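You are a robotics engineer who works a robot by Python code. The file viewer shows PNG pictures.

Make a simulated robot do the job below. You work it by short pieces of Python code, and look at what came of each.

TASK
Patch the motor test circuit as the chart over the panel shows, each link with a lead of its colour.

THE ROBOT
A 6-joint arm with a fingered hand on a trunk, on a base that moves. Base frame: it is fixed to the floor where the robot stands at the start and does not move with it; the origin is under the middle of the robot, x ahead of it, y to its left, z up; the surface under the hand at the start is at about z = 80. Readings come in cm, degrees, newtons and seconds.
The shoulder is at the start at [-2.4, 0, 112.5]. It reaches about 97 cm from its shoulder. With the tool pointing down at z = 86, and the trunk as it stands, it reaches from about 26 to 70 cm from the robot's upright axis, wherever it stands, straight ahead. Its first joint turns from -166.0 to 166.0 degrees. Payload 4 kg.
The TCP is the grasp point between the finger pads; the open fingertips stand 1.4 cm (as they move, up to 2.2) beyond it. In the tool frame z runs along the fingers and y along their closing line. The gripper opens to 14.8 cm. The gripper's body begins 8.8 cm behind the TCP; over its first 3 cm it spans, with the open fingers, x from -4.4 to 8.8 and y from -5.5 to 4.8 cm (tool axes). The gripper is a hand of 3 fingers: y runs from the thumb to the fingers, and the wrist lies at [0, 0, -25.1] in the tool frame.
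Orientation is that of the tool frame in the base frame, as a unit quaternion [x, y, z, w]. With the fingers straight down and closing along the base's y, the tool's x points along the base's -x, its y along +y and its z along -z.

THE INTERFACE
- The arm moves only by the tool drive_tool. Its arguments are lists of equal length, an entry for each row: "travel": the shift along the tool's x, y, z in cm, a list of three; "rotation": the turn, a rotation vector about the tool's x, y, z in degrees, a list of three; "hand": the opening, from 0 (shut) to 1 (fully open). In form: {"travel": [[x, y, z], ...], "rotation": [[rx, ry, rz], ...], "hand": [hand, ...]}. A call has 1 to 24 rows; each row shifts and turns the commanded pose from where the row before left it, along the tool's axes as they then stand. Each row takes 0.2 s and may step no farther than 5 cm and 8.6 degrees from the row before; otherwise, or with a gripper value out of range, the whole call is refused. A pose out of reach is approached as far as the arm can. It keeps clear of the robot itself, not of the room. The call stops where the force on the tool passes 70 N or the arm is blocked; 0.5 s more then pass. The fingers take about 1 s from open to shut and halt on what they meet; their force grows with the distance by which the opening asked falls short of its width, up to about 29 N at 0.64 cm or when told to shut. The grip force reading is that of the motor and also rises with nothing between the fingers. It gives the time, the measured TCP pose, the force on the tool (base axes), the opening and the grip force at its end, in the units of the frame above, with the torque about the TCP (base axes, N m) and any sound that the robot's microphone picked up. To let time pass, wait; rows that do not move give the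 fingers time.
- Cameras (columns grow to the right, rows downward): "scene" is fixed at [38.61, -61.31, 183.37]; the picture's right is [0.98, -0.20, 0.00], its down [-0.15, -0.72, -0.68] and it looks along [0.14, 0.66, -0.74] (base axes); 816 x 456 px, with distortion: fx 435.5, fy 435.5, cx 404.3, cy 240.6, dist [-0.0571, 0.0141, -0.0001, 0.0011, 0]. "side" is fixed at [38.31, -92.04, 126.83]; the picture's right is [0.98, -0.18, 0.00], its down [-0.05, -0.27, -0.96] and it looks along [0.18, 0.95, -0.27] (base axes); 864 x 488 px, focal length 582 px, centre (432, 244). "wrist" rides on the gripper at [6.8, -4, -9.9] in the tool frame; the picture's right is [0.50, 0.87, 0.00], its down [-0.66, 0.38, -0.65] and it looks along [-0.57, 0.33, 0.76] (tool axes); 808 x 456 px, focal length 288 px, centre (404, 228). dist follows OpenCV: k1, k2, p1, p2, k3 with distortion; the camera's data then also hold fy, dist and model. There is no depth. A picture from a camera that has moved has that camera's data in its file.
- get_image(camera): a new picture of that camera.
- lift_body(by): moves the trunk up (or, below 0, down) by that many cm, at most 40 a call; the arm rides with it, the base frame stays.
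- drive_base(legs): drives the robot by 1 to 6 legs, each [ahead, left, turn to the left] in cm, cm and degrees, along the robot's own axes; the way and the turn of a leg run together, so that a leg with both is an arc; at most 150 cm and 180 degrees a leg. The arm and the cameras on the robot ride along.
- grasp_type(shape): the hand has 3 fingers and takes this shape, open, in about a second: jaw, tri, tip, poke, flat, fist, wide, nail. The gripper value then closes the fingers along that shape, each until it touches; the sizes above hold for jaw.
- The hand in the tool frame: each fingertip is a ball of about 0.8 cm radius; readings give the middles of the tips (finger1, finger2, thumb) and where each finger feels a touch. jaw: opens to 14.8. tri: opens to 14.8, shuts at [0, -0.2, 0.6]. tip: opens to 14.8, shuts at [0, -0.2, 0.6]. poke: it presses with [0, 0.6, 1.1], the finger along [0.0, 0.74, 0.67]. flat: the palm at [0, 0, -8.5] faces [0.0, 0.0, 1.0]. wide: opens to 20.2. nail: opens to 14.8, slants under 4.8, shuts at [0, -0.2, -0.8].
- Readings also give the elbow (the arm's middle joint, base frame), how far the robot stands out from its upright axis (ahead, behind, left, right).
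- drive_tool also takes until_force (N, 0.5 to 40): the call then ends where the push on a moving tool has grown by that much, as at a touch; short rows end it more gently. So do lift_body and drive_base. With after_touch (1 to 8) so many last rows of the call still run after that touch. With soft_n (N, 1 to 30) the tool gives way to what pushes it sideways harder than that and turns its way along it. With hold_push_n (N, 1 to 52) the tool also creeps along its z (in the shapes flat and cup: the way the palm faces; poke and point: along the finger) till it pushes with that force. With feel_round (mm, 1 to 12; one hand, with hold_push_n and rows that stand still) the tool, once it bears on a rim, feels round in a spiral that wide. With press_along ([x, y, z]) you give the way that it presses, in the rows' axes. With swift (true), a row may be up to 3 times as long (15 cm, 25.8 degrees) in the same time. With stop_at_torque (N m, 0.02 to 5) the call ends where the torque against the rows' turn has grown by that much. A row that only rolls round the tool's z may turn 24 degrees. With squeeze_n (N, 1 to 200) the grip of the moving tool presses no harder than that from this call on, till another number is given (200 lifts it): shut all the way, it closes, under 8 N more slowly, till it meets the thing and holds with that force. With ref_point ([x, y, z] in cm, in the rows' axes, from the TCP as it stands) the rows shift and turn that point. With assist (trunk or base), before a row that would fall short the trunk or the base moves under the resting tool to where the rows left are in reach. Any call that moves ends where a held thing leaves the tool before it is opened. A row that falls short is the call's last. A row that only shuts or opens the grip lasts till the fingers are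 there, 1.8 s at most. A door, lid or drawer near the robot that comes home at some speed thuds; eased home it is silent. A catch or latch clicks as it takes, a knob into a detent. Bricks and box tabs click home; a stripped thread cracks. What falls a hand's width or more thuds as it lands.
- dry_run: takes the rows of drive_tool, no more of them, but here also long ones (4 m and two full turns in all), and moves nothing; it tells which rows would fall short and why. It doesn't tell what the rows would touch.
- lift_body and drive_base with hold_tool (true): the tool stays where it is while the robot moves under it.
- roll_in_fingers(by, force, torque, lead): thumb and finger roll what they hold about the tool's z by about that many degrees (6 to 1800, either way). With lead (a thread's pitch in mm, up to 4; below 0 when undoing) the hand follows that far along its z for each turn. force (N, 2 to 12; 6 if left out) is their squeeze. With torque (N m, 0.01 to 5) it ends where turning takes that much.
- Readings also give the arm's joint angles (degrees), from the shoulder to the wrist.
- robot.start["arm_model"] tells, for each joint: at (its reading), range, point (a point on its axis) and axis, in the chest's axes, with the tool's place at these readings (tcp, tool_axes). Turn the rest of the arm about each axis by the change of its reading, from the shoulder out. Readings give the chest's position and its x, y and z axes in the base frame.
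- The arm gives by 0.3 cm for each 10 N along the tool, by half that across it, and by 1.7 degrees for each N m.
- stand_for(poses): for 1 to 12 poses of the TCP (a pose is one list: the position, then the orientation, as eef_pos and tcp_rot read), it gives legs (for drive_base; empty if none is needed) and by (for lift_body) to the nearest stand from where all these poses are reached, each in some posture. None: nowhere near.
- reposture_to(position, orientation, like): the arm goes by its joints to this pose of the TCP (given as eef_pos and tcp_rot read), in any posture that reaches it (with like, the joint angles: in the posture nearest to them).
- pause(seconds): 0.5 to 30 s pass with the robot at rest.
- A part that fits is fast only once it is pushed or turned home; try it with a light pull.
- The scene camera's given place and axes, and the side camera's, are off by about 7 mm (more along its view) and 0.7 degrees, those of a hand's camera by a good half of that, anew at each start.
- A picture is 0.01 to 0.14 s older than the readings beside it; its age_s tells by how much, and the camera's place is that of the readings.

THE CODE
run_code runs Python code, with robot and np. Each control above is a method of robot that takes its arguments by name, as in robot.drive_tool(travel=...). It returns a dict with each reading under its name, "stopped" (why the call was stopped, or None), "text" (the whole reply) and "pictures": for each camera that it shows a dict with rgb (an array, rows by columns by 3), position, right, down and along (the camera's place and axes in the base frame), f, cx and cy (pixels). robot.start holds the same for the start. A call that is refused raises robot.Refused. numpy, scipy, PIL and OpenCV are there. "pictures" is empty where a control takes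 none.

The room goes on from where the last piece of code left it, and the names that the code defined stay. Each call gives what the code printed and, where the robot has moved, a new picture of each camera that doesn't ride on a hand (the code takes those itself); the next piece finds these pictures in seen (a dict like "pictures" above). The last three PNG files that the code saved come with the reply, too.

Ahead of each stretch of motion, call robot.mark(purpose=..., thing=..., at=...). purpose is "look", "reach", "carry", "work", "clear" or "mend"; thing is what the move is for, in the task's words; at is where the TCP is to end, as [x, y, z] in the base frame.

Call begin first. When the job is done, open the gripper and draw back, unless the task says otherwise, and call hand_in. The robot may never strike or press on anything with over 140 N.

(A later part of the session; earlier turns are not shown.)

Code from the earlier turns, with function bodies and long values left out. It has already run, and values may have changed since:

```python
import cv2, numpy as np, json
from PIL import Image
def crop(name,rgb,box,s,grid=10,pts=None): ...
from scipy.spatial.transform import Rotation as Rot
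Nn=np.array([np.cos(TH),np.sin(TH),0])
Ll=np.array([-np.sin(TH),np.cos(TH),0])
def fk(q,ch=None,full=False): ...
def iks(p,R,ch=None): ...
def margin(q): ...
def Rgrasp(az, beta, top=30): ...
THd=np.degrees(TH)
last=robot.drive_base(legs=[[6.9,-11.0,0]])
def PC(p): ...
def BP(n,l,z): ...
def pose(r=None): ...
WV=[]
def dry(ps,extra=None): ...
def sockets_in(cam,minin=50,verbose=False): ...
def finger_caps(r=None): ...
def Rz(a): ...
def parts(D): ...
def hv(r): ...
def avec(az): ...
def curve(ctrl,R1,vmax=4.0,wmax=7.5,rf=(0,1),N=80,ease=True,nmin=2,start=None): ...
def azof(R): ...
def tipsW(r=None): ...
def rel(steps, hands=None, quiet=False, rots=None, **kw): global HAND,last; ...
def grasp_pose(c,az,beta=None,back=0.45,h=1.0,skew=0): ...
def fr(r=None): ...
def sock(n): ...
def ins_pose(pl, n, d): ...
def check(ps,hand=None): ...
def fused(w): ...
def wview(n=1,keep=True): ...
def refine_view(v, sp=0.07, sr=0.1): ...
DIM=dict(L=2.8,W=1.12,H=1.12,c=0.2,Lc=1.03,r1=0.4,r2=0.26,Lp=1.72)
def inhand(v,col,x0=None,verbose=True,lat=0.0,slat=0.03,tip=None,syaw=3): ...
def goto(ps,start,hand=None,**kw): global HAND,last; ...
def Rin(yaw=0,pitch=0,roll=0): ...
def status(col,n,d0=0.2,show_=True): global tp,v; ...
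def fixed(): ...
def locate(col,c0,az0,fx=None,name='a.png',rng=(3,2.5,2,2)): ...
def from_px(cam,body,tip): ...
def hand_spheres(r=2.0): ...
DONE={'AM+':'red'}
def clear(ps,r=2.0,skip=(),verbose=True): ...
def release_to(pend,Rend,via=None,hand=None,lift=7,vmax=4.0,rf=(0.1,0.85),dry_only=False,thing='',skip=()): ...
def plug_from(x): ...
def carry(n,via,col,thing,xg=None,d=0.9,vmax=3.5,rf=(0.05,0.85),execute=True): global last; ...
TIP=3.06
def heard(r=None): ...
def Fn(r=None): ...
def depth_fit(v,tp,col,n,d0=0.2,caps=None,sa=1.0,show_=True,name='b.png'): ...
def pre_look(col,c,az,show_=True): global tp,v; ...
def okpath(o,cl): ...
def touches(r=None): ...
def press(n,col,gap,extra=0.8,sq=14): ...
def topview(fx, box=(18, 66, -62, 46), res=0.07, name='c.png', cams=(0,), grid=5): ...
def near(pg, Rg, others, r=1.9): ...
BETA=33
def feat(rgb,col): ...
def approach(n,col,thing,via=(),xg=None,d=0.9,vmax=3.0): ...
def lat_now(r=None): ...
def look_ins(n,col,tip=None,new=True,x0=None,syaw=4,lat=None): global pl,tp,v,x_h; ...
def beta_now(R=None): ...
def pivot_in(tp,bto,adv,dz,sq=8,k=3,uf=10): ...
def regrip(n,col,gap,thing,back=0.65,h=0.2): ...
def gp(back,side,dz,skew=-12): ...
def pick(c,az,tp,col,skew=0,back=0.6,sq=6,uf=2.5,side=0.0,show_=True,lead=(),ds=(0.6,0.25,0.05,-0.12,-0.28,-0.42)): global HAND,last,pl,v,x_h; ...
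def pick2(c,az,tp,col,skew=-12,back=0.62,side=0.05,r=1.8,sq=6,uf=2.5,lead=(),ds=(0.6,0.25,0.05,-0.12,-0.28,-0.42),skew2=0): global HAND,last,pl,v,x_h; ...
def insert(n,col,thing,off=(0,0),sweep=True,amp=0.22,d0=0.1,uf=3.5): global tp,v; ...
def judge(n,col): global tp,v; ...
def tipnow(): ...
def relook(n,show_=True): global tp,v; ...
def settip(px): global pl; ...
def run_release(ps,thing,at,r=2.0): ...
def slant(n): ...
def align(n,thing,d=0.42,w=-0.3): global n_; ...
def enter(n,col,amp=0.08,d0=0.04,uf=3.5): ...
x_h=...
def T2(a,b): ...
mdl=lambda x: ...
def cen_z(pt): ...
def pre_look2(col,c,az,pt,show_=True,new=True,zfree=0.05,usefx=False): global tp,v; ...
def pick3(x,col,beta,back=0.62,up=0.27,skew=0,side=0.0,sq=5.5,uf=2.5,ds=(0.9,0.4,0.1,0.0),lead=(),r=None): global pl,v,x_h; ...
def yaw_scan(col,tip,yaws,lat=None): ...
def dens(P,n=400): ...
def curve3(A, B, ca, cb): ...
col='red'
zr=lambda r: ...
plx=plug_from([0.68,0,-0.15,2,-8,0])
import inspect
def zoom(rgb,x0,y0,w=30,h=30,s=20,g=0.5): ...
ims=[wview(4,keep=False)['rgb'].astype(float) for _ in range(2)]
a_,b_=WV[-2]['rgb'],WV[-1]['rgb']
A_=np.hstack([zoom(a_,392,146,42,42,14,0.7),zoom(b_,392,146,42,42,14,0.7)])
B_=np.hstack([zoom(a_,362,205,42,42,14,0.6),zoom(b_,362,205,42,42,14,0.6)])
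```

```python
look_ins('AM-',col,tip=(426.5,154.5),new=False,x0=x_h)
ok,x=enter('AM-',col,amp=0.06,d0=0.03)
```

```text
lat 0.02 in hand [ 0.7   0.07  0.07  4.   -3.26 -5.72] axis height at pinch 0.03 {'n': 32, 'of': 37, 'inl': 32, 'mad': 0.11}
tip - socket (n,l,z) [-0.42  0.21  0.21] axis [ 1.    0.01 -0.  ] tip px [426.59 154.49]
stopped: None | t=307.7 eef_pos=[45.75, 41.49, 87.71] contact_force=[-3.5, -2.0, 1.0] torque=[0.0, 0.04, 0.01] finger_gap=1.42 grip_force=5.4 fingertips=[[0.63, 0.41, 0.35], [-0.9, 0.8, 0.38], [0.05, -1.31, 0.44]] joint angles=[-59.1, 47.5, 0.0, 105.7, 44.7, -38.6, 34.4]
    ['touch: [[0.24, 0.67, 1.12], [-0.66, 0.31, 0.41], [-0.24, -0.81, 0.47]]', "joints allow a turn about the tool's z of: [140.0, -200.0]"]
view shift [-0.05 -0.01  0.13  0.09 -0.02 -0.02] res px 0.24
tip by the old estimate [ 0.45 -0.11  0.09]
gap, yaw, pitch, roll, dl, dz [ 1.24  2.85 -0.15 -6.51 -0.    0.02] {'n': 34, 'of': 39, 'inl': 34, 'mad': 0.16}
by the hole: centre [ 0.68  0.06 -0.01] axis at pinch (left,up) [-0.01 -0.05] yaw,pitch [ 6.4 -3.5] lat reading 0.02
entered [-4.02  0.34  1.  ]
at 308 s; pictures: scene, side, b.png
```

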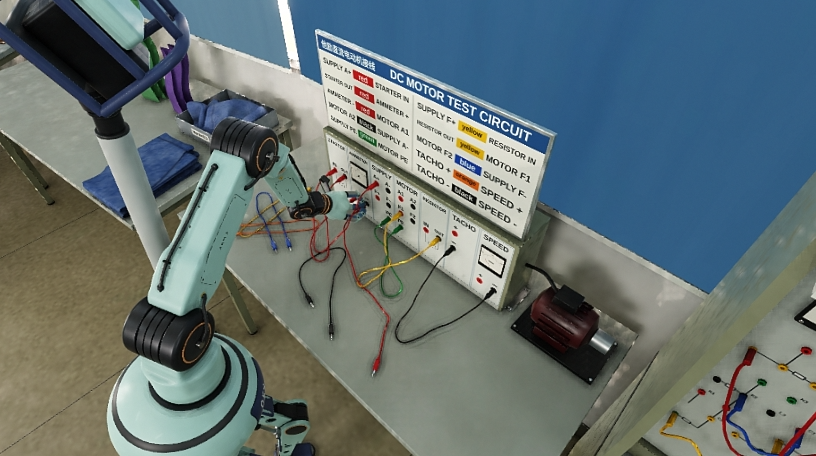

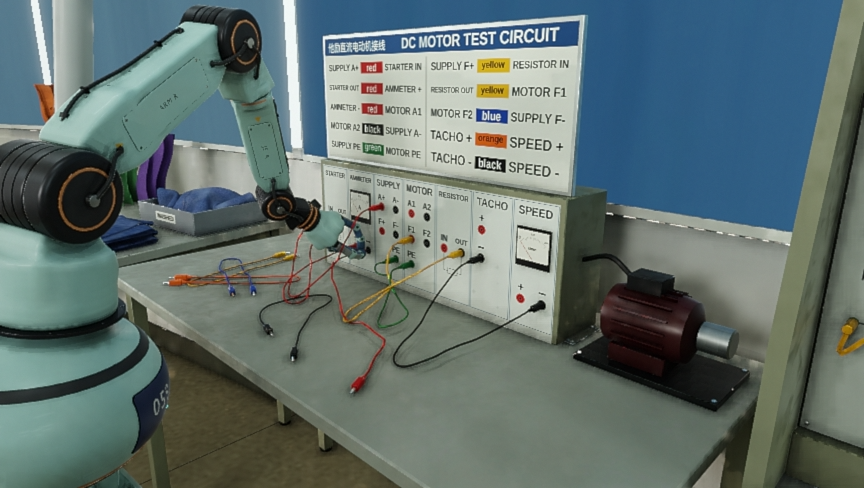

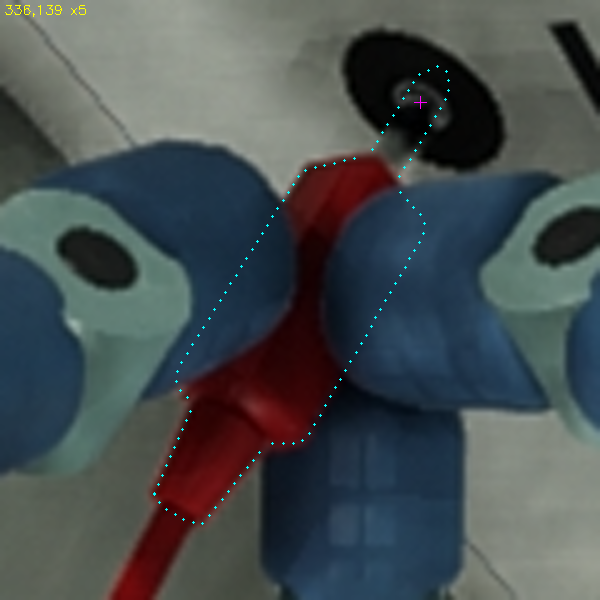

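```python
press('AM-',col,x[0]); print(DONE)
```

```text
stopped: None | t=309.7 eef_pos=[46.91, 42.44, 88.08] contact_force=[-12.9, -7.9, 6.1] torque=[-0.02, 0.01, 0.03] finger_gap=1.38 grip_force=13.9 fingertips=[[0.13, 0.24, 0.01], [-0.89, 0.69, 0.38], [0.05, -1.31, 0.44]] joint angles=[-58.5, 48.3, 0.0, 102.6, 46.1, -36.6, 32.0]
    ['touch: [[-0.27, 0.17, 0.78], [-0.73, 0.34, 0.42], [-0.24, -0.85, 0.46]]', "joints allow a turn about the tool's z of: [140.0, -200.0]", 'heard: snap']
push [-15.11   0.81   6.1 ] snap True
pull [4.06 2.61 3.43] [] None
TCP-socket [-2.2  -0.01  1.16] F(n,l,z) [3.94 1.66 2.  ] r [0.38 1.15 1.31]
gap, yaw, pitch, roll, dl, dz [ 0.18  1.07 -0.05  6.54  0.02  0.01] {'n': 29, 'of': 37, 'inl': 25, 'mad': 0.12}
HOLDS
{'AM+': 'red', 'ST_OUT': 'red', 'ST_IN': 'red', 'A+': 'red', 'SP-': 'black', 'T-': 'black', 'R_OUT': 'yellow', 'MPE': 'green', 'SPE': 'green', 'F1': 'yellow', 'AM-': 'red'}
at 311 s; pictures: scene, side, b.png
```

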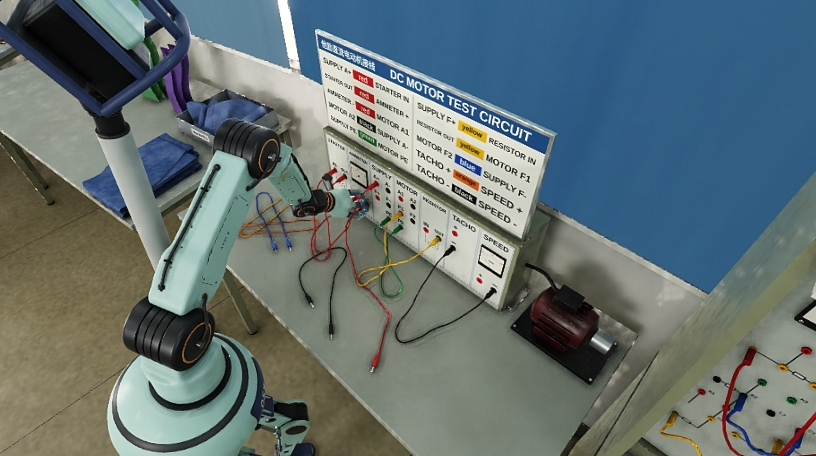

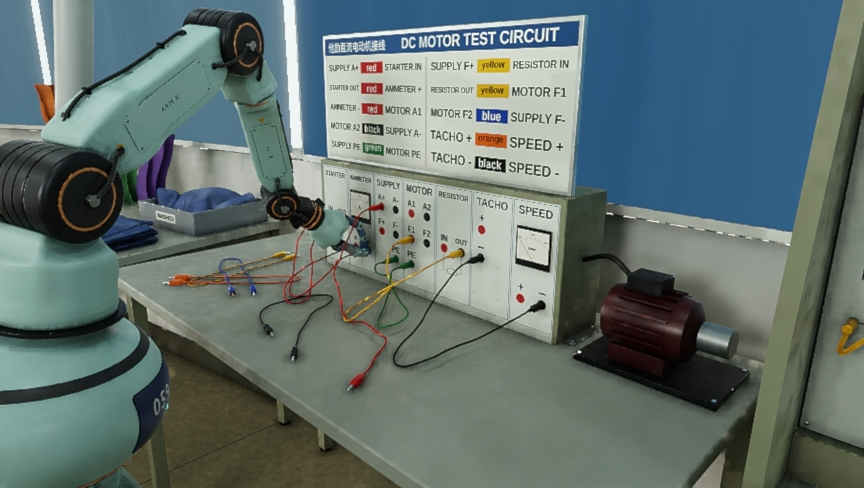

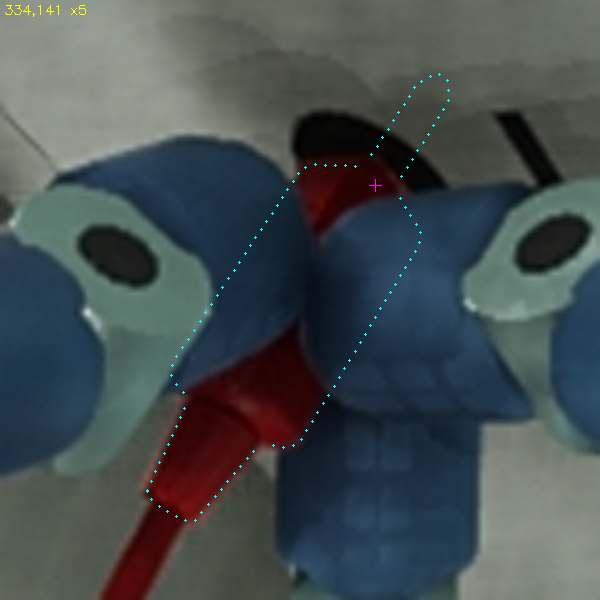

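```python
fx=fixed()
topview(fx,box=(22,66,-5,50),res=0.05,cams=(0,))
crop('a.png',fx[0]['rgb'],(225,170,345,280),9)
crop('b.png',fx[1]['rgb'],(155,230,345,320),7)
```

```text
at 311 s; pictures: c.png, a.png, b.png
```

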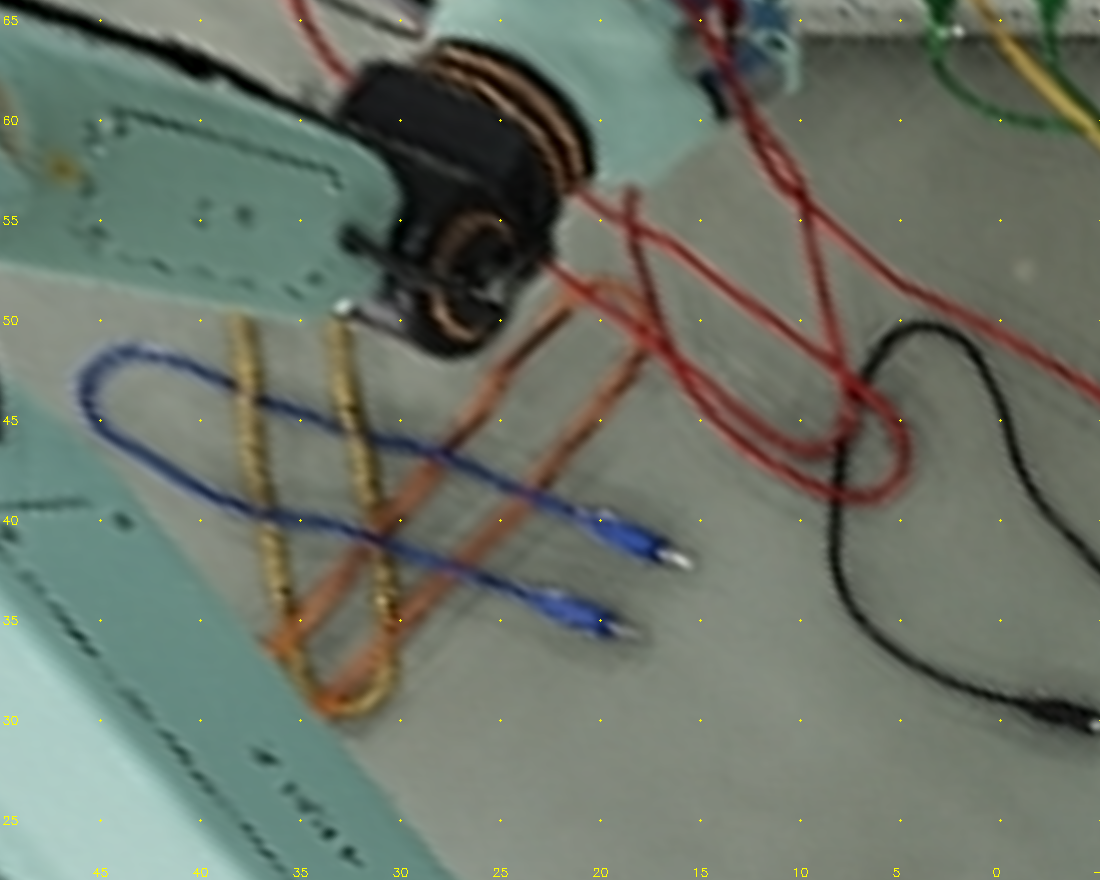

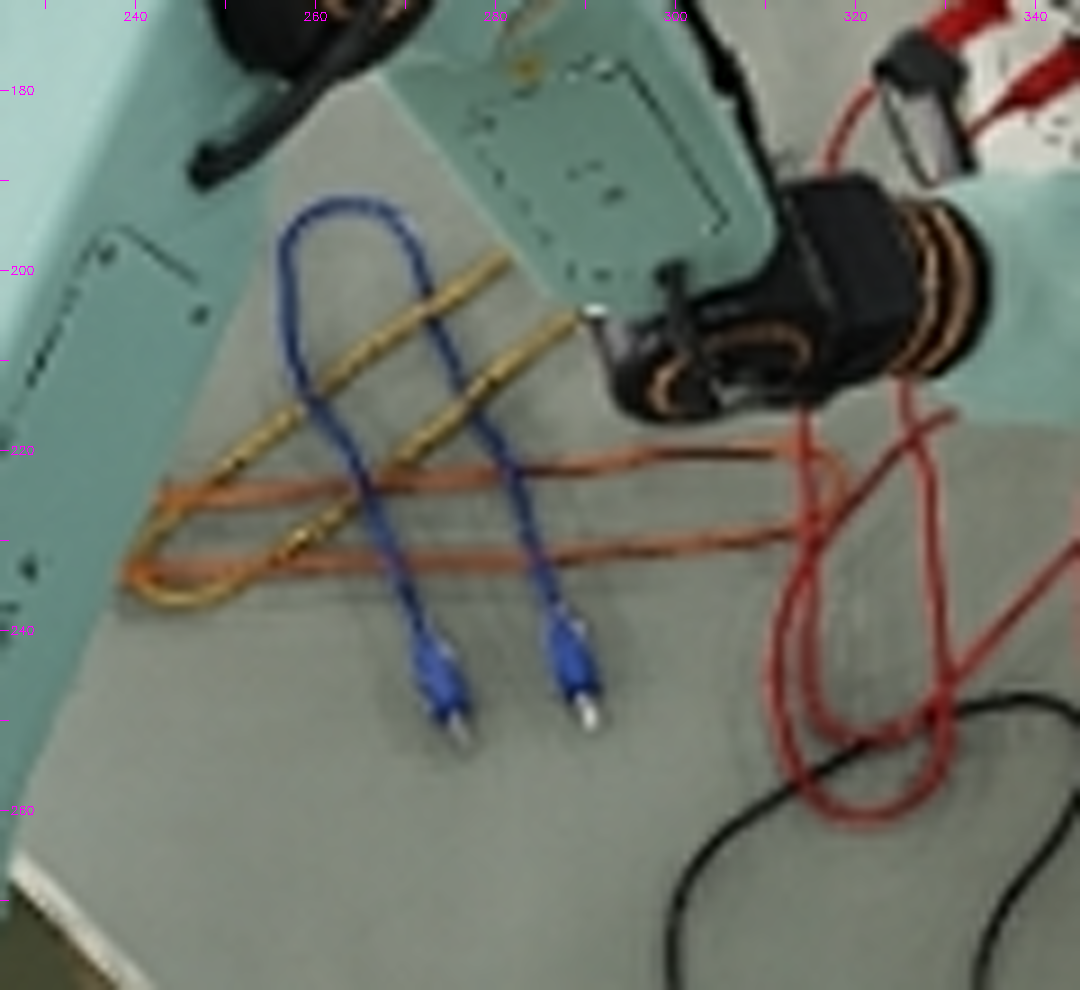

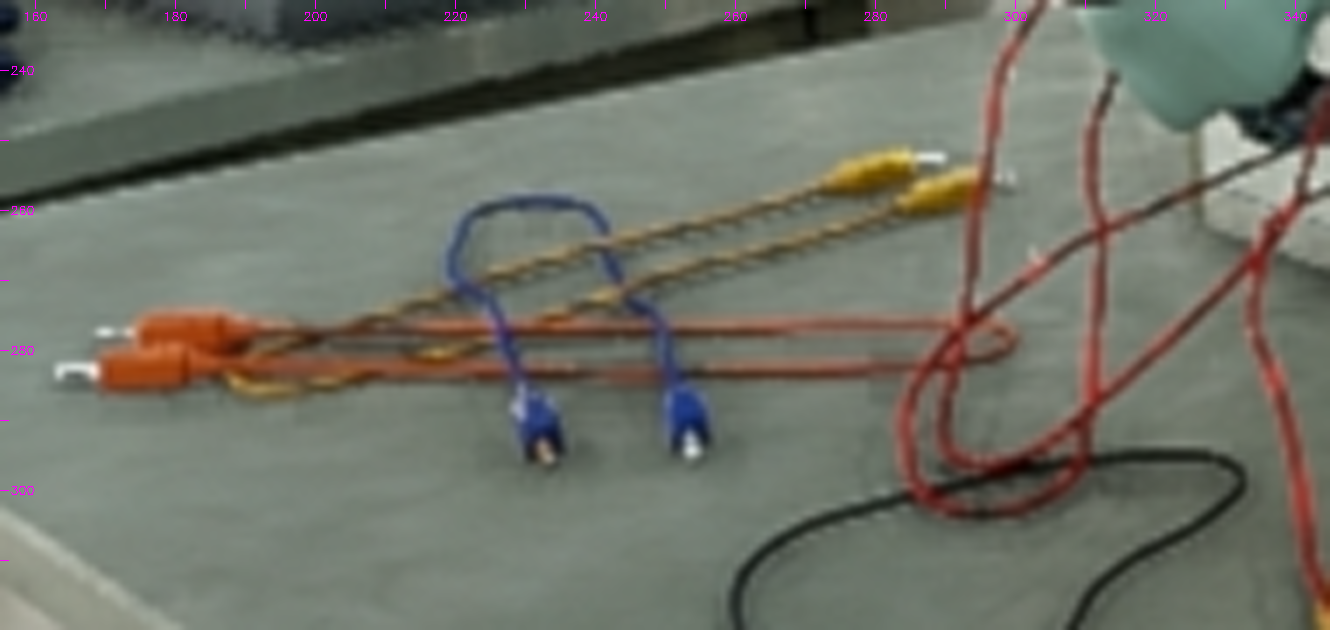

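```python
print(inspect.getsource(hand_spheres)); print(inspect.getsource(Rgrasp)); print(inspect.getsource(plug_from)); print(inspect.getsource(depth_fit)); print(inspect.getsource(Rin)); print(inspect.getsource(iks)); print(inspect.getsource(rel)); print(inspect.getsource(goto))
ROLL=0
def ins_pose(pl,n,d,roll=None):
    # tool pose that puts the pin's tip d before the socket, the plug along the panel's normal; roll>0 leans the hand to the right
    roll=ROLL if roll is None else roll
    pc,Rp=pl; a=Rp[:,0]
    R0=Rgrasp(THd,BETA); aw=R0@a; ax=np.cross(aw,Nn); R=Rot.from_rotvec(ax/np.linalg.norm(ax)*np.arcsin(np.linalg.norm(ax))).as_matrix()@R0
    R=Rot.from_rotvec(Nn*np.radians(roll)).as_matrix()@R
    return sock(n)-d*Nn-R@(pc+TIP*a),R
D0=dict(DONE); plx=plug_from([0.68,0,-0.1,2,-5,0])
for n in ['R_IN','F+','F2','F-','A1','SP+','T+','A2','A-']:
    for ro in ([0] if n!='F+' else [-50,-35,0,20,30,40,50]):
        p_,R_0=ins_pose(plx,n,-1.6,ro); print(n,ro,'top',PC(R_0[:,0]).round(2),end=' '); clear([(p_,R_0)],r=1.4); 
    DONE[n]='x'
DONE.clear(); DONE.update(D0)
YLa=locate('yellow',BP(58.3,38.7,80.6),THd,fx,'a.png'); YLb=locate('yellow',BP(59.2,34.6,80.6),THd,fx,'b.png')
```

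```text
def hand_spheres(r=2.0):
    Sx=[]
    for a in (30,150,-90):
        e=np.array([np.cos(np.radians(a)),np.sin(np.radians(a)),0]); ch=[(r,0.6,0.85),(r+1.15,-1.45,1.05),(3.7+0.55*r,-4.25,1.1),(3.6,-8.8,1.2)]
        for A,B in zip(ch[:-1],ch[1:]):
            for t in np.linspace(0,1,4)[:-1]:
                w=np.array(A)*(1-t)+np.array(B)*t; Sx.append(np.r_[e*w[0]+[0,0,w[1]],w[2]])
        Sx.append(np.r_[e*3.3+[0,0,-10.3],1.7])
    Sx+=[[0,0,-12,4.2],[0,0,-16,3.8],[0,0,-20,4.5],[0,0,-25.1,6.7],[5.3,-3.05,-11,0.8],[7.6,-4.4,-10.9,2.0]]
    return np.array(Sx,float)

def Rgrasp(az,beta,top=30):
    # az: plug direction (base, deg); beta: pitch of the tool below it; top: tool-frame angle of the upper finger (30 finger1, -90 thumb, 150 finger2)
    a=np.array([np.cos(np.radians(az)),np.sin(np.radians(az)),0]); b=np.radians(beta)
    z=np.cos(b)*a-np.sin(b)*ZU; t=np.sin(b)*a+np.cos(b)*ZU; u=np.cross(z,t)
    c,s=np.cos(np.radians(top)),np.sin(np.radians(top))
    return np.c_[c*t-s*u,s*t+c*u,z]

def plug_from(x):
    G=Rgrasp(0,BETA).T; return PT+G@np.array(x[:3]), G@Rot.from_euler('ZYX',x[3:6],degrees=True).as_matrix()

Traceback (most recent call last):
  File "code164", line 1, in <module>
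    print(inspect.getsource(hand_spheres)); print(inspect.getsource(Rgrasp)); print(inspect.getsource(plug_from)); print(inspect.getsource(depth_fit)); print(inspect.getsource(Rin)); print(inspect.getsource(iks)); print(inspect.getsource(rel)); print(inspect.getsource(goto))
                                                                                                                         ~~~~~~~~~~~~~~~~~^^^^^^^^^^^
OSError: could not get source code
at 311 s; pictures: none, as the robot has not moved
```

```python
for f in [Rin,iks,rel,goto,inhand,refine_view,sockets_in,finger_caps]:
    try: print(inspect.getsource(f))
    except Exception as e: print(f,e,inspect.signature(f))
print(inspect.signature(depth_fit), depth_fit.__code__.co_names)
ROLL=0
def ins_pose(pl,n,d,roll=None):
    # tool pose that puts the pin's tip d before the socket, the plug along the panel's normal; roll>0 leans the hand to the right
    roll=ROLL if roll is None else roll
    pc,Rp=pl; a=Rp[:,0]
    R0=Rgrasp(THd,BETA); aw=R0@a; ax=np.cross(aw,Nn); R=Rot.from_rotvec(ax/np.linalg.norm(ax)*np.arcsin(np.linalg.norm(ax))).as_matrix()@R0
    R=Rot.from_rotvec(Nn*np.radians(roll)).as_matrix()@R
    return sock(n)-d*Nn-R@(pc+TIP*a),R
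D0=dict(DONE); plx=plug_from([0.68,0,-0.1,2,-5,0])
for n in ['R_IN','F+','F2','F-','A1','SP+','T+','A2','A-']:
    for ro in ([0] if n!='F+' else [-50,-35,0,20,30,40,50]):
        p_,R_0=ins_pose(plx,n,-1.6,ro); print(n,ro,'cam',PC(R_0@np.array([6.8,-4,-9.9])).round(1),end=' '); clear([(p_,R_0)],r=1.4); 
    DONE[n]='x'
DONE.clear(); DONE.update(D0)
YLa=locate('yellow',BP(58.3,38.7,80.6),THd,fx,'a.png'); YLb=locate('yellow',BP(59.2,34.6,80.6),THd,fx,'b.png')
```

```text
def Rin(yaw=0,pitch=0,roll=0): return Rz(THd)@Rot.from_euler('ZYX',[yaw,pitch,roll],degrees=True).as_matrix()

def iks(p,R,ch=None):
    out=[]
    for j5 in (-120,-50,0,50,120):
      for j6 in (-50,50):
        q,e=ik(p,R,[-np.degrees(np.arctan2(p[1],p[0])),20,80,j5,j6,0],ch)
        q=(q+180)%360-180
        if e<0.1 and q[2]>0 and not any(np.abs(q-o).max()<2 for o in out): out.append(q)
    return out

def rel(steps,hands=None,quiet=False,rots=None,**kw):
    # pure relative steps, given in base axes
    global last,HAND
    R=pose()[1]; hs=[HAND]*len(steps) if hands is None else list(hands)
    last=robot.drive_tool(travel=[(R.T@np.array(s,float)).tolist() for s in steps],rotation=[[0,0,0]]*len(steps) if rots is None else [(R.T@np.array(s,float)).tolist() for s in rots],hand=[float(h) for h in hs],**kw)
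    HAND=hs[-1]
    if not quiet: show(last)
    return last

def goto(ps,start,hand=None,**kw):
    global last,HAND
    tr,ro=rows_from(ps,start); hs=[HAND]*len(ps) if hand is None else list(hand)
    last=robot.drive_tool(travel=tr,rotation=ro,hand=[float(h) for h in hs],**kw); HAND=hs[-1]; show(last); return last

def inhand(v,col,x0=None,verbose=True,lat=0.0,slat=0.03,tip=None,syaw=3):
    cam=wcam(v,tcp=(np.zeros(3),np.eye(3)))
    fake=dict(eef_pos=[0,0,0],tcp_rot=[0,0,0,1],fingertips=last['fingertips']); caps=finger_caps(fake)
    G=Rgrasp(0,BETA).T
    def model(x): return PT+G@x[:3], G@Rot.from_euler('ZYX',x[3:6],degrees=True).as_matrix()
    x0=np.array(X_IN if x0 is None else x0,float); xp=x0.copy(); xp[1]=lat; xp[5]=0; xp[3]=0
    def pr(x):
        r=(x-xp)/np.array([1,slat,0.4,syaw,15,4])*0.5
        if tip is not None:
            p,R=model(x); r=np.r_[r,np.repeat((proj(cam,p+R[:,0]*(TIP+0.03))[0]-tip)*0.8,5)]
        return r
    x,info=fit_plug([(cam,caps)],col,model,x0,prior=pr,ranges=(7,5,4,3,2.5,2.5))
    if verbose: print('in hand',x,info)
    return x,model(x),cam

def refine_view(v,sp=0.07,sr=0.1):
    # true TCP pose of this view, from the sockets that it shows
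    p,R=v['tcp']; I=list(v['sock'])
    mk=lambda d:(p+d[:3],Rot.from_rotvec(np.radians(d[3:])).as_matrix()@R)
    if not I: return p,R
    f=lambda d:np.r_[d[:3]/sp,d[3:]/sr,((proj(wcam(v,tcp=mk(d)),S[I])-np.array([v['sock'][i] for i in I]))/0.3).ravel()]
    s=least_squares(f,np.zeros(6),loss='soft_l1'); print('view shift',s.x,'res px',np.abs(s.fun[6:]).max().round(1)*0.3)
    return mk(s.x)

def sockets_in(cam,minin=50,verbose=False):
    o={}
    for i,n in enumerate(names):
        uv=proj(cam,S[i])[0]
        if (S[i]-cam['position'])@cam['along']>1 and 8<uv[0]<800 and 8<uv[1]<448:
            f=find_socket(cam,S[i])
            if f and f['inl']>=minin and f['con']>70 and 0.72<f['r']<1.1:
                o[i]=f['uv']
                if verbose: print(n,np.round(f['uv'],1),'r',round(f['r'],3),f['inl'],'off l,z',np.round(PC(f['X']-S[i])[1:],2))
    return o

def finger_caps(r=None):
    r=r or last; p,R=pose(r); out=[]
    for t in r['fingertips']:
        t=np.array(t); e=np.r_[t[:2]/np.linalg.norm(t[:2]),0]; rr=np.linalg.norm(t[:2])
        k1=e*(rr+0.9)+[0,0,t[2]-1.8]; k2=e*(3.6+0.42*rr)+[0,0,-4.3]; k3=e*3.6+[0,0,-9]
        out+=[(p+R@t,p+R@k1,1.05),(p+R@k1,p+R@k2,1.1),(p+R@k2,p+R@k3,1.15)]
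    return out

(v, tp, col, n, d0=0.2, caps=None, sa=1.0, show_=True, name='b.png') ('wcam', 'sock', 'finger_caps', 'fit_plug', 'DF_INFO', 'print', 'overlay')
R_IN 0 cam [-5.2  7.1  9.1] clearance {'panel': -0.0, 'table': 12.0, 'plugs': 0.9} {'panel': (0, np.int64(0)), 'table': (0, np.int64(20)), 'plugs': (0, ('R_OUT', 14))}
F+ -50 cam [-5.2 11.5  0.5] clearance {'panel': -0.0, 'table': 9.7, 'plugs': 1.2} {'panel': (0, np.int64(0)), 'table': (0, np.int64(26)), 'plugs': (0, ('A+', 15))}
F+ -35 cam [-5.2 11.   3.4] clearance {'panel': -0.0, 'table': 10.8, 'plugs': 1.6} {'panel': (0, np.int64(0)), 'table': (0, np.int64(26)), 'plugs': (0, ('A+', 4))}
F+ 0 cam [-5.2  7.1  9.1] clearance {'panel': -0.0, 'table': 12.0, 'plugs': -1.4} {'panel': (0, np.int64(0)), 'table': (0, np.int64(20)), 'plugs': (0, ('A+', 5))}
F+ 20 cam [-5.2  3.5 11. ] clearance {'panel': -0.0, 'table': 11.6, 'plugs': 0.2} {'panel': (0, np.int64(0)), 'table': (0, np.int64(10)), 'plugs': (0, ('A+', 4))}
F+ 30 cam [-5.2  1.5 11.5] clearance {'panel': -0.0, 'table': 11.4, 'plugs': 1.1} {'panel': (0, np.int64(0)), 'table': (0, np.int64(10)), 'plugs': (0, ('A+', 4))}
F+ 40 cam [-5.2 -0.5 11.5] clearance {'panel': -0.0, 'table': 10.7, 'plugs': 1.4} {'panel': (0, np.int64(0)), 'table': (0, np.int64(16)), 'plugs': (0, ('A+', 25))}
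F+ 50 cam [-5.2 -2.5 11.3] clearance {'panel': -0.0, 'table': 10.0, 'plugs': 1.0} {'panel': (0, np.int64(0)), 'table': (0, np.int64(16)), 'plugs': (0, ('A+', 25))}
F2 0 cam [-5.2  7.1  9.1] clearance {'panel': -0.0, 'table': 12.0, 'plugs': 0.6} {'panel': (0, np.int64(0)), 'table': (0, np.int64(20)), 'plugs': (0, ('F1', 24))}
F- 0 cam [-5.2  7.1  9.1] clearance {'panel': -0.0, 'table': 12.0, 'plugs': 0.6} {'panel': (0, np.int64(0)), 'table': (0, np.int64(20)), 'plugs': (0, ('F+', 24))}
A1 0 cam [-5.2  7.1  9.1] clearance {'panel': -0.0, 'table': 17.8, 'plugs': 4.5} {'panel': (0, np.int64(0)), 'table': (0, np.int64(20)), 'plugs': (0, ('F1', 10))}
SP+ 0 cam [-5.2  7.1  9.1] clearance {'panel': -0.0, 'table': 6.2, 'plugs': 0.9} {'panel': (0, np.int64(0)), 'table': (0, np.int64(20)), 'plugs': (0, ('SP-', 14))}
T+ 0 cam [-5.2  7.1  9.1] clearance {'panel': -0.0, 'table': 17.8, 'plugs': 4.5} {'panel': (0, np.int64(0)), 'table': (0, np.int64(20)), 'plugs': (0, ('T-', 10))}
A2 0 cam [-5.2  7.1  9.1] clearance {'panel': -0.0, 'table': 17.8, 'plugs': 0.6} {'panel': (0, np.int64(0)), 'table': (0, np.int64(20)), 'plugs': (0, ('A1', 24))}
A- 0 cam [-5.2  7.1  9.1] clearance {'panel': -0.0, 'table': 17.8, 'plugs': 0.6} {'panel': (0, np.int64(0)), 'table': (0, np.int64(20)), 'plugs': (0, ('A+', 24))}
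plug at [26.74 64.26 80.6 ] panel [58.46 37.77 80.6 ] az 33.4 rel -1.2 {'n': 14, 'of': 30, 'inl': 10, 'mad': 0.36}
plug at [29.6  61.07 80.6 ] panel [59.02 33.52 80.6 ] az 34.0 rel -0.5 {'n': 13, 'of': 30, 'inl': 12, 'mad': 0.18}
at 311 s; pictures: a.png, b.png
```

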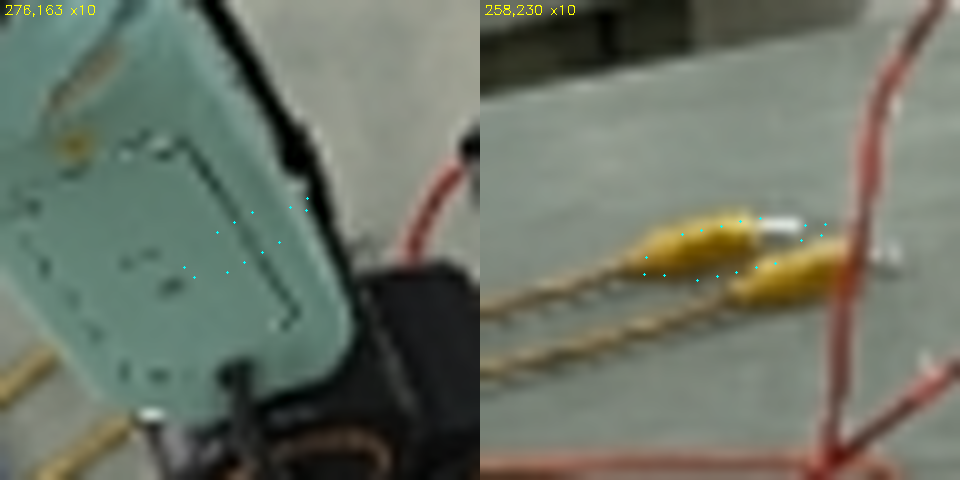

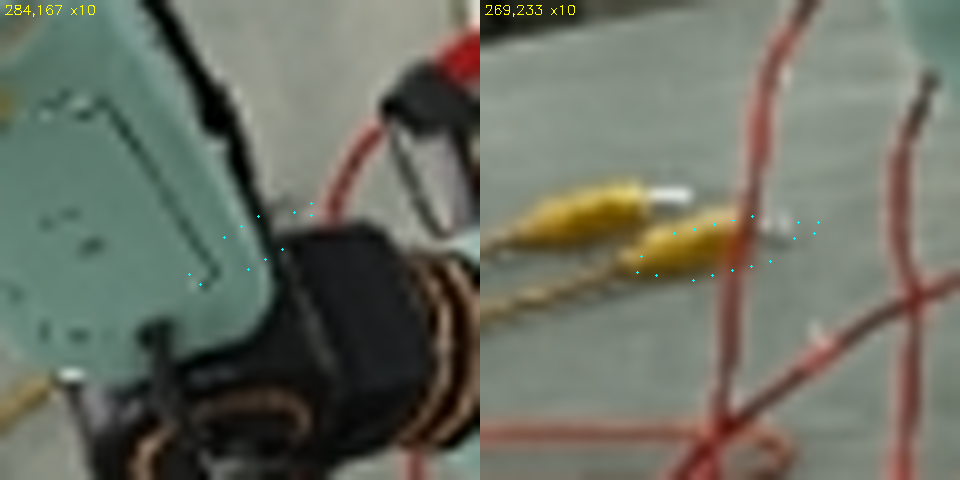

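```python
YLa=(BP(58.3,38.7,80.6),THd-1); YLb=(BP(59.2,34.6,80.6),THd-0.5)
for nm,(A_,B_) in dict(a=(YLa,YLb),b=(YLb,YLa)).items():
    for sk in (-13,0,8):
        pg,Rg=grasp_pose(A_[0],A_[1],back=0.65,skew=sk); print(nm,sk,[near(pg,Rg,[B_],r) for r in (1.4,1.8,2.0)],[ (q.round(),margin(q).round()) for q in iks(pg,Rg) if q[4]<0])
c,az=YLa; col='yellow'; thing='yellow lead, RESISTOR IN plug'
pg,Rg=grasp_pose(c,az,back=0.65); pre=pg+[0,0,1.5]-0.3*avec(az)
print(PC(pose()[0]))
ps,o,cl=release_to(pre,Rg,via=[BP(46,10,108),BP(50,30,112),BP(53,40,96)],lift=7,rf=(0.1,0.85))
print(np.array([PC(p) for p,R in ps]).round(1)); print(dry(ps))
w=wview(1,keep=False); Image.fromarray(w['rgb']).save('a.png')
```

```text
a -13 [[(np.float64(1.53), 10)], [(np.float64(1.26), 11)], [(np.float64(1.11), 11)]] [(array([-87.,  85.,  39., 102., -58.,  -8.]), np.float64(33.0))]
a 0 [[(np.float64(1.12), 13)], [(np.float64(0.79), 12)], [(np.float64(0.63), 12)]] [(array([-85.,  76.,  59.,  85., -46.,   3.]), np.float64(42.0))]
a 8 [[(np.float64(0.78), 13)], [(np.float64(0.46), 13)], [(np.float64(0.32), 13)]] [(array([-83.,  72.,  67.,  73., -41.,  10.]), np.float64(46.0))]
b -13 [[(np.float64(-0.09), 24)], [(np.float64(-0.39), 23)], [(np.float64(-0.59), 23)]] [(array([-84.,  78.,  54.,  95., -55.,   2.]), np.float64(40.0))]
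b 0 [[(np.float64(0.41), 23)], [(np.float64(0.07), 23)], [(np.float64(-0.07), 23)]] [(array([-82.,  72.,  69.,  77., -45.,  11.]), np.float64(46.0))]
b 8 [[(np.float64(0.76), 23)], [(np.float64(0.5), 23)], [(np.float64(0.39), 22)]] [(array([-80.,  69.,  75.,  65., -40.,  18.]), np.float64(49.0))]
[62.38  8.37 88.  ]
rows 18 end [-85.  74.  61.  86. -47.   3.] max err 0.01 min margin 28.0 min|j6| 38.0 max step 7.0
clearance {'panel': 4.5, 'table': 1.5, 'plugs': 3.9} {'panel': (0, np.int64(0)), 'table': (14, np.int64(10)), 'plugs': (0, ('AM-', 10))}
[[ 62.4   8.4  88. ]
 [ 61.7   8.4  88.5]
 [ 60.2   8.5  89.8]
 [ 57.6   9.   92.5]
 [ 55.4  10.   95.3]
 [ 53.5  11.7  98.1]
 [ 52.   14.  100.7]
 [ 51.1  17.1 102.6]
 [ 50.6  20.7 103.6]
 [ 50.7  24.4 103.6]
 [ 51.1  28.  102.6]
 [ 51.8  31.2 100.8]
 [ 52.6  33.9  98.3]
 [ 53.6  36.   95.4]
 [ 54.5  37.6  92.1]
 [ 55.6  38.5  88.7]
 [ 56.7  38.8  85.1]
 [ 57.2  38.7  83.5]]
would fall short: row 10, 11, 12, 13, 14 (row 10: the arm would meet the robot's body; short by 3.4 cm and 0.0 degrees; another posture of the arm reaches the last pose; with assist the robot looks for a place from which the rows are in reach)
at 311 s; pictures: scene, side, a.png
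```

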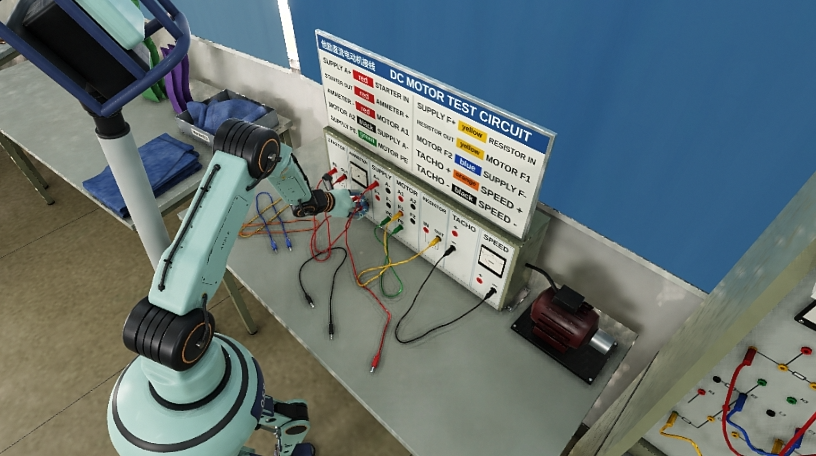

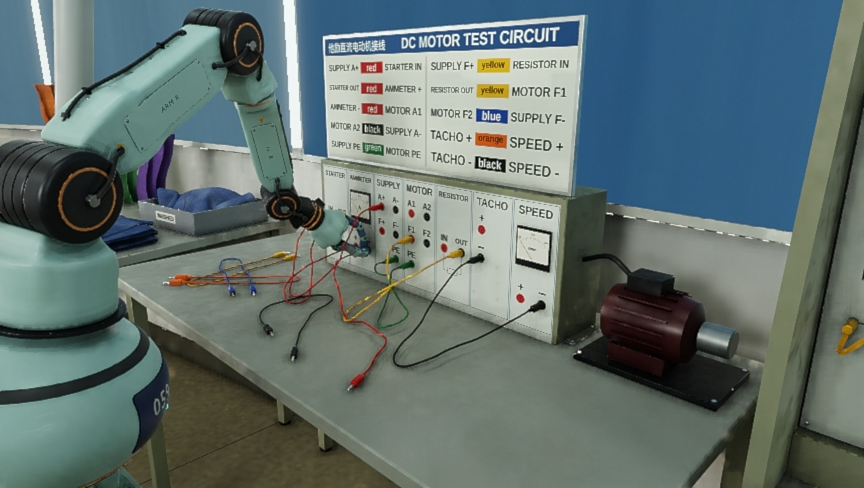

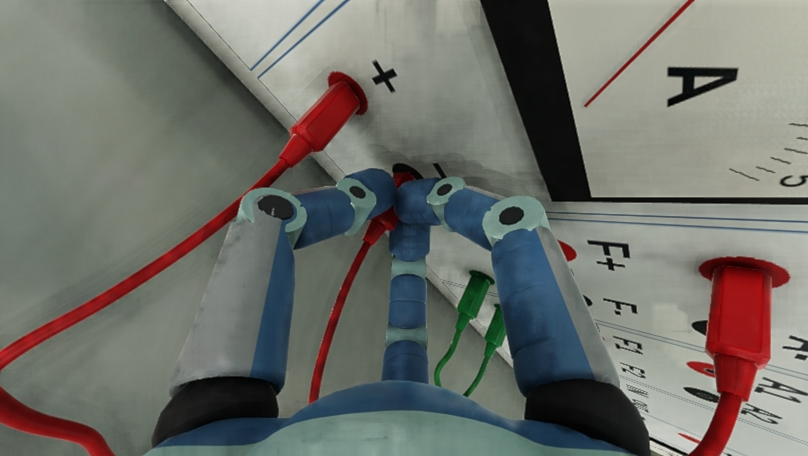

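```python
print(last['text'])
def reach(p,R,via=None):
    ps=([via] if via else [])+[(p,R)]
    t=dry(ps); return 'ok' if 'short' not in t else ('body' if 'body' in t else 'far')
Rg0=Rgrasp(THd,33)
for l in (38,30,20,10):
    print(l,[(z,reach(BP(55,l,z),Rg0,(BP(55,l,88),Rg0))) for z in (90,95,100,105,110,120,130,140)])
```

```text
t: 310.7
eef_pos: [46.63, 42.27, 88.0]
tcp_rot: [0.769, 0.451, 0.453, -0.007]
contact_force: [2.3, 3.6, 2.0]
mean force: [1.86, 4.45, 3.43]
torque: [0.06, -0.1, 0.02]
finger_gap: 1.28
grip_force: 14.0
shape: jaw
fingertips: [[0.34, 0.18, 0.06], [-0.81, 0.82, 0.41], [0.05, -1.31, 0.44]]
touch: [[0.0, 0.47, 0.95], [-0.58, 0.41, 0.39], [-0.17, -0.72, 0.4]]
joint angles: [-58.7, 48.1, 0.0, 103.6, 45.1, -37.8, 33.4]
elbow: [22.92, 14.8, 132.17]
joints allow a turn about the tool's z of: [140.0, -200.0]
trunk travel left (down, up): [-27.5, 4.2]
robot x, y, heading: [6.67, -11.37, -0.0]
stands out: [41.9, 27.8, 58.3, 26.0]
chest position: [1.51, -11.21, 112.98]
chest axes: [[0.9912, -0.0001, -0.1323], [0.0001, 1.0, -0.0002], [0.1323, 0.0002, 0.9912]]
38 [(90, 'ok'), (95, 'ok'), (100, 'ok'), (105, 'ok'), (110, 'ok'), (120, 'body'), (130, 'body'), (140, 'body')]
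30 [(90, 'ok'), (95, 'ok'), (100, 'ok'), (105, 'body'), (110, 'body'), (120, 'body'), (130, 'body'), (140, 'body')]
20 [(90, 'ok'), (95, 'ok'), (100, 'ok'), (105, 'ok'), (110, 'ok'), (120, 'body'), (130, 'body'), (140, 'body')]
10 [(90, 'ok'), (95, 'ok'), (100, 'ok'), (105, 'ok'), (110, 'body'), (120, 'body'), (130, 'body'), (140, 'body')]
at 311 s; pictures: scene, side
```

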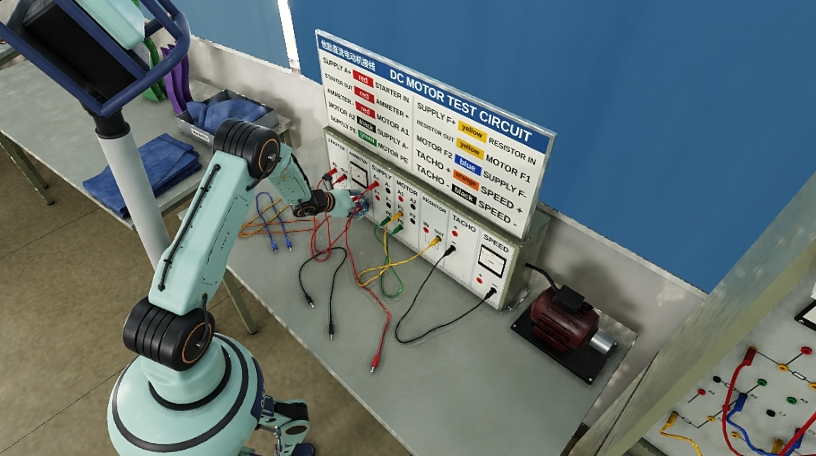

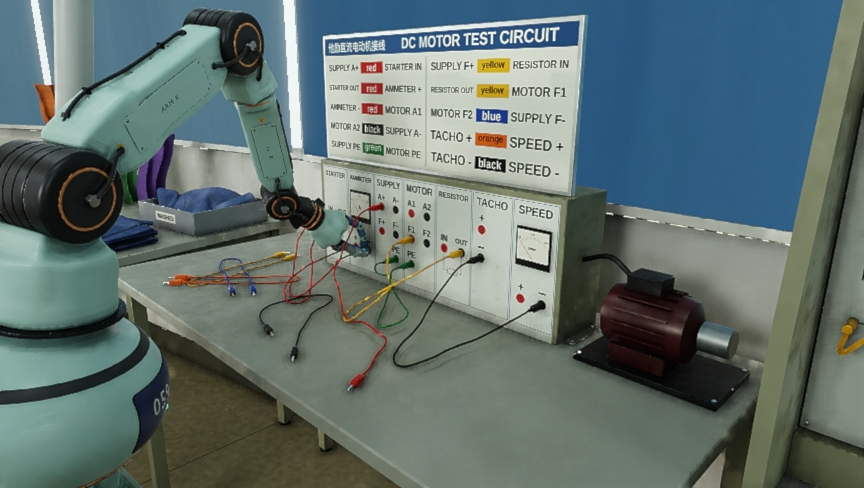

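```python
def Rp(rel_,up): return Rgrasp(THd+rel_,BETA-up)
def elbow(q):
    pc,Rc,pts,axs=fk(q,None,True); return pts[2]
for (n,l) in ((58,38),(50,33),(55,20),(42,20),(45,5)):
  for rel_,up in ((0,30),(35,0),(35,30),(35,60),(20,80)):
    out=[]
    for z in (105,115,125,135,142):
        p_,R_0=BP(n,l,z),Rp(rel_,up); out.append((z,reach(p_,R_0,(BP(55,l,92),Rg0))))
    print((n,l),(rel_,up),out)
```

```text
(58, 38) (0, 30) [(105, 'ok'), (115, 'ok'), (125, 'body'), (135, 'body'), (142, 'body')]
(58, 38) (35, 0) [(105, 'ok'), (115, 'ok'), (125, 'body'), (135, 'body'), (142, 'body')]
(58, 38) (35, 30) [(105, 'ok'), (115, 'ok'), (125, 'body'), (135, 'body'), (142, 'body')]
(58, 38) (35, 60) [(105, 'ok'), (115, 'ok'), (125, 'ok'), (135, 'ok'), (142, 'body')]
(58, 38) (20, 80) [(105, 'ok'), (115, 'ok'), (125, 'ok'), (135, 'ok'), (142, 'ok')]
(50, 33) (0, 30) [(105, 'ok'), (115, 'body'), (125, 'body'), (135, 'body'), (142, 'body')]
(50, 33) (35, 0) [(105, 'ok'), (115, 'body'), (125, 'body'), (135, 'body'), (142, 'body')]
(50, 33) (35, 30) [(105, 'ok'), (115, 'body'), (125, 'body'), (135, 'body'), (142, 'body')]
(50, 33) (35, 60) [(105, 'ok'), (115, 'ok'), (125, 'ok'), (135, 'body'), (142, 'body')]
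(50, 33) (20, 80) [(105, 'far'), (115, 'ok'), (125, 'ok'), (135, 'body'), (142, 'body')]
(55, 20) (0, 30) [(105, 'ok'), (115, 'ok'), (125, 'body'), (135, 'body'), (142, 'body')]
(55, 20) (35, 0) [(105, 'ok'), (115, 'body'), (125, 'body'), (135, 'body'), (142, 'body')]
(55, 20) (35, 30) [(105, 'ok'), (115, 'ok'), (125, 'body'), (135, 'body'), (142, 'body')]
(55, 20) (35, 60) [(105, 'ok'), (115, 'ok'), (125, 'ok'), (135, 'ok'), (142, 'body')]
(55, 20) (20, 80) [(105, 'far'), (115, 'far'), (125, 'ok'), (135, 'ok'), (142, 'ok')]
(42, 20) (0, 30) [(105, 'body'), (115, 'body'), (125, 'body'), (135, 'body'), (142, 'body')]
(42, 20) (35, 0) [(105, 'body'), (115, 'body'), (125, 'body'), (135, 'body'), (142, 'body')]
(42, 20) (35, 30) [(105, 'ok'), (115, 'body'), (125, 'body'), (135, 'body'), (142, 'body')]
(42, 20) (35, 60) [(105, 'far'), (115, 'ok'), (125, 'ok'), (135, 'body'), (142, 'body')]
(42, 20) (20, 80) [(105, 'far'), (115, 'far'), (125, 'far'), (135, 'body'), (142, 'body')]
(45, 5) (0, 30) [(105, 'ok'), (115, 'body'), (125, 'body'), (135, 'body'), (142, 'body')]
(45, 5) (35, 0) [(105, 'ok'), (115, 'ok'), (125, 'body'), (135, 'body'), (142, 'body')]
(45, 5) (35, 30) [(105, 'ok'), (115, 'far'), (125, 'ok'), (135, 'body'), (142, 'body')]
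(45, 5) (35, 60) [(105, 'far'), (115, 'far'), (125, 'ok'), (135, 'ok'), (142, 'body')]
(45, 5) (20, 80) [(105, 'far'), (115, 'far'), (125, 'far'), (135, 'ok'), (142, 'body')]
at 311 s; pictures: scene, side
```

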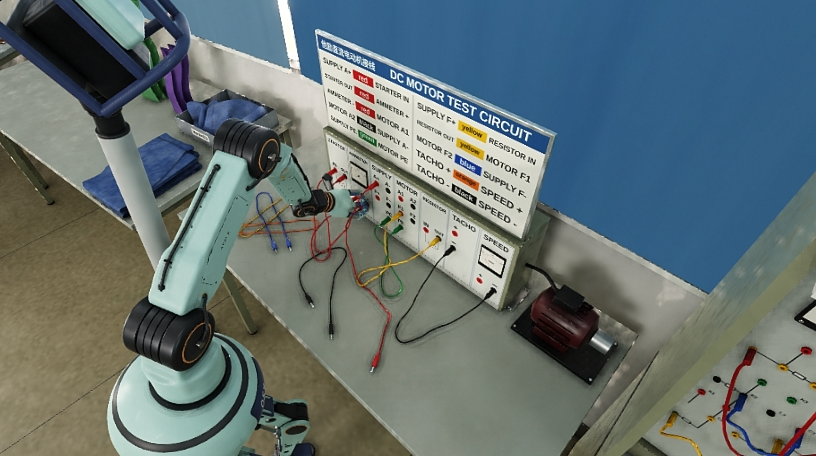

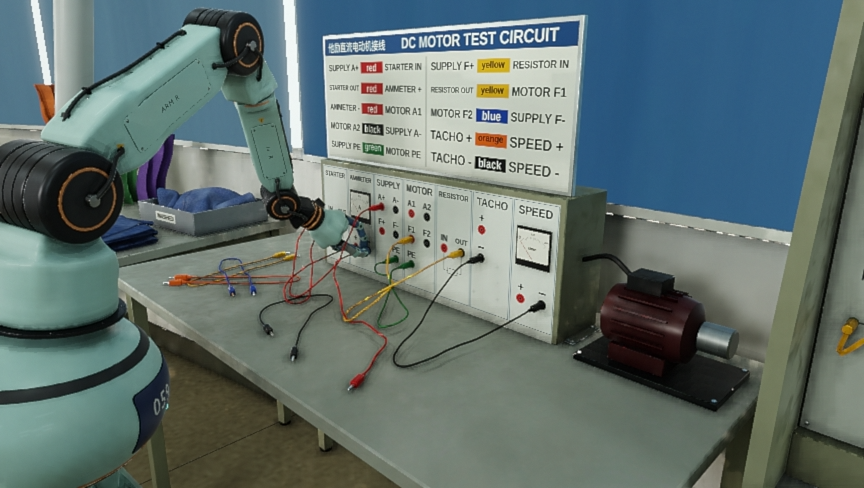

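```python
c,az=YLb; col='yellow'; thing='yellow lead, SUPPLY F+ plug'
pg,Rg=grasp_pose(c,az,back=0.65,skew=6); pre=pg+[0,0,1.7]-0.3*avec(az)
ps,o,cl=release_to(pre,Rg,via=[BP(47,10,102),BP(52,29,105),BP(55,35.5,94)],lift=7,rf=(0.1,0.85))
print(np.array([PC(p) for p,R in ps]).round(1)); print(dry(ps))
ROLL=-35
pi_,Ri=ins_pose(plug_from([0.68,0,-0.15,2,-6,0]),'F+',0.9); print(PC(pi_),[(q.round(),margin(q).round()) for q in iks(pi_,Ri) if q[4]<0])
ps2=curve([pg+[0,0,10],BP(56,32,104),BP(52,14,102),pi_-5*Nn+3*Ll+[0,0,1],pi_],Ri,vmax=3,rf=(0.2,0.85),start=(pg,Rg))
print(np.array([PC(p) for p,R in ps2]).round(1)); clear(ps2[1:],r=1.4)
print(dry([(BP(55,30,95),Rg),(pg,Rg)]+ps2))
```

```text
rows 15 end [-81.  67.  76.  69. -41.  15.] max err 0.01 min margin 28.0 min|j6| 38.0 max step 6.0
clearance {'panel': 4.9, 'table': 1.7, 'plugs': 4.0} {'panel': (0, np.int64(0)), 'table': (11, np.int64(10)), 'plugs': (0, ('AM-', 10))}
[[62.4  8.4 88. ]
 [61.7  8.4 88.5]
 [60.1  8.5 89.8]
 [57.2  9.2 92.3]
 [54.8 10.7 94.9]
 [53.  13.2 97.2]
 [52.  16.6 98.7]
 [51.9 20.4 99.3]
 [52.3 24.2 98.9]
 [53.1 27.7 97.6]
 [54.2 30.7 95.4]
 [55.3 32.9 92.4]
 [56.5 34.2 89. ]
 [57.6 34.7 85.3]
 [58.1 34.6 83.7]]
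every row is in reach
[59.96  3.96 93.6 ] [(array([-64.,  45., 104.,  73., -54., -15.]), np.float64(43.0))]
[[58.4 34.6 83.6]
 [58.2 34.3 86.6]
 [57.9 33.7 89.5]
 [57.5 32.6 92.2]
 [57.  31.  94.6]
 [56.4 28.8 96.6]
 [55.8 26.3 98. ]
 [55.3 23.5 98.8]
 [55.  20.5 99.1]
 [54.9 17.6 98.9]
 [54.9 14.6 98.4]
 [55.3 11.8 97.5]
 [56.   9.2 96.4]
 [57.1  6.8 95.1]
 [58.9  4.7 93.9]
 [60.   4.  93.6]]
clearance {'panel': 2.4, 'table': 4.8, 'plugs': 1.6} {'panel': (14, np.int64(0)), 'table': (0, np.int64(10)), 'plugs': (14, ('A+', 4))}
every row is in reach
at 311 s; pictures: scene, side
```

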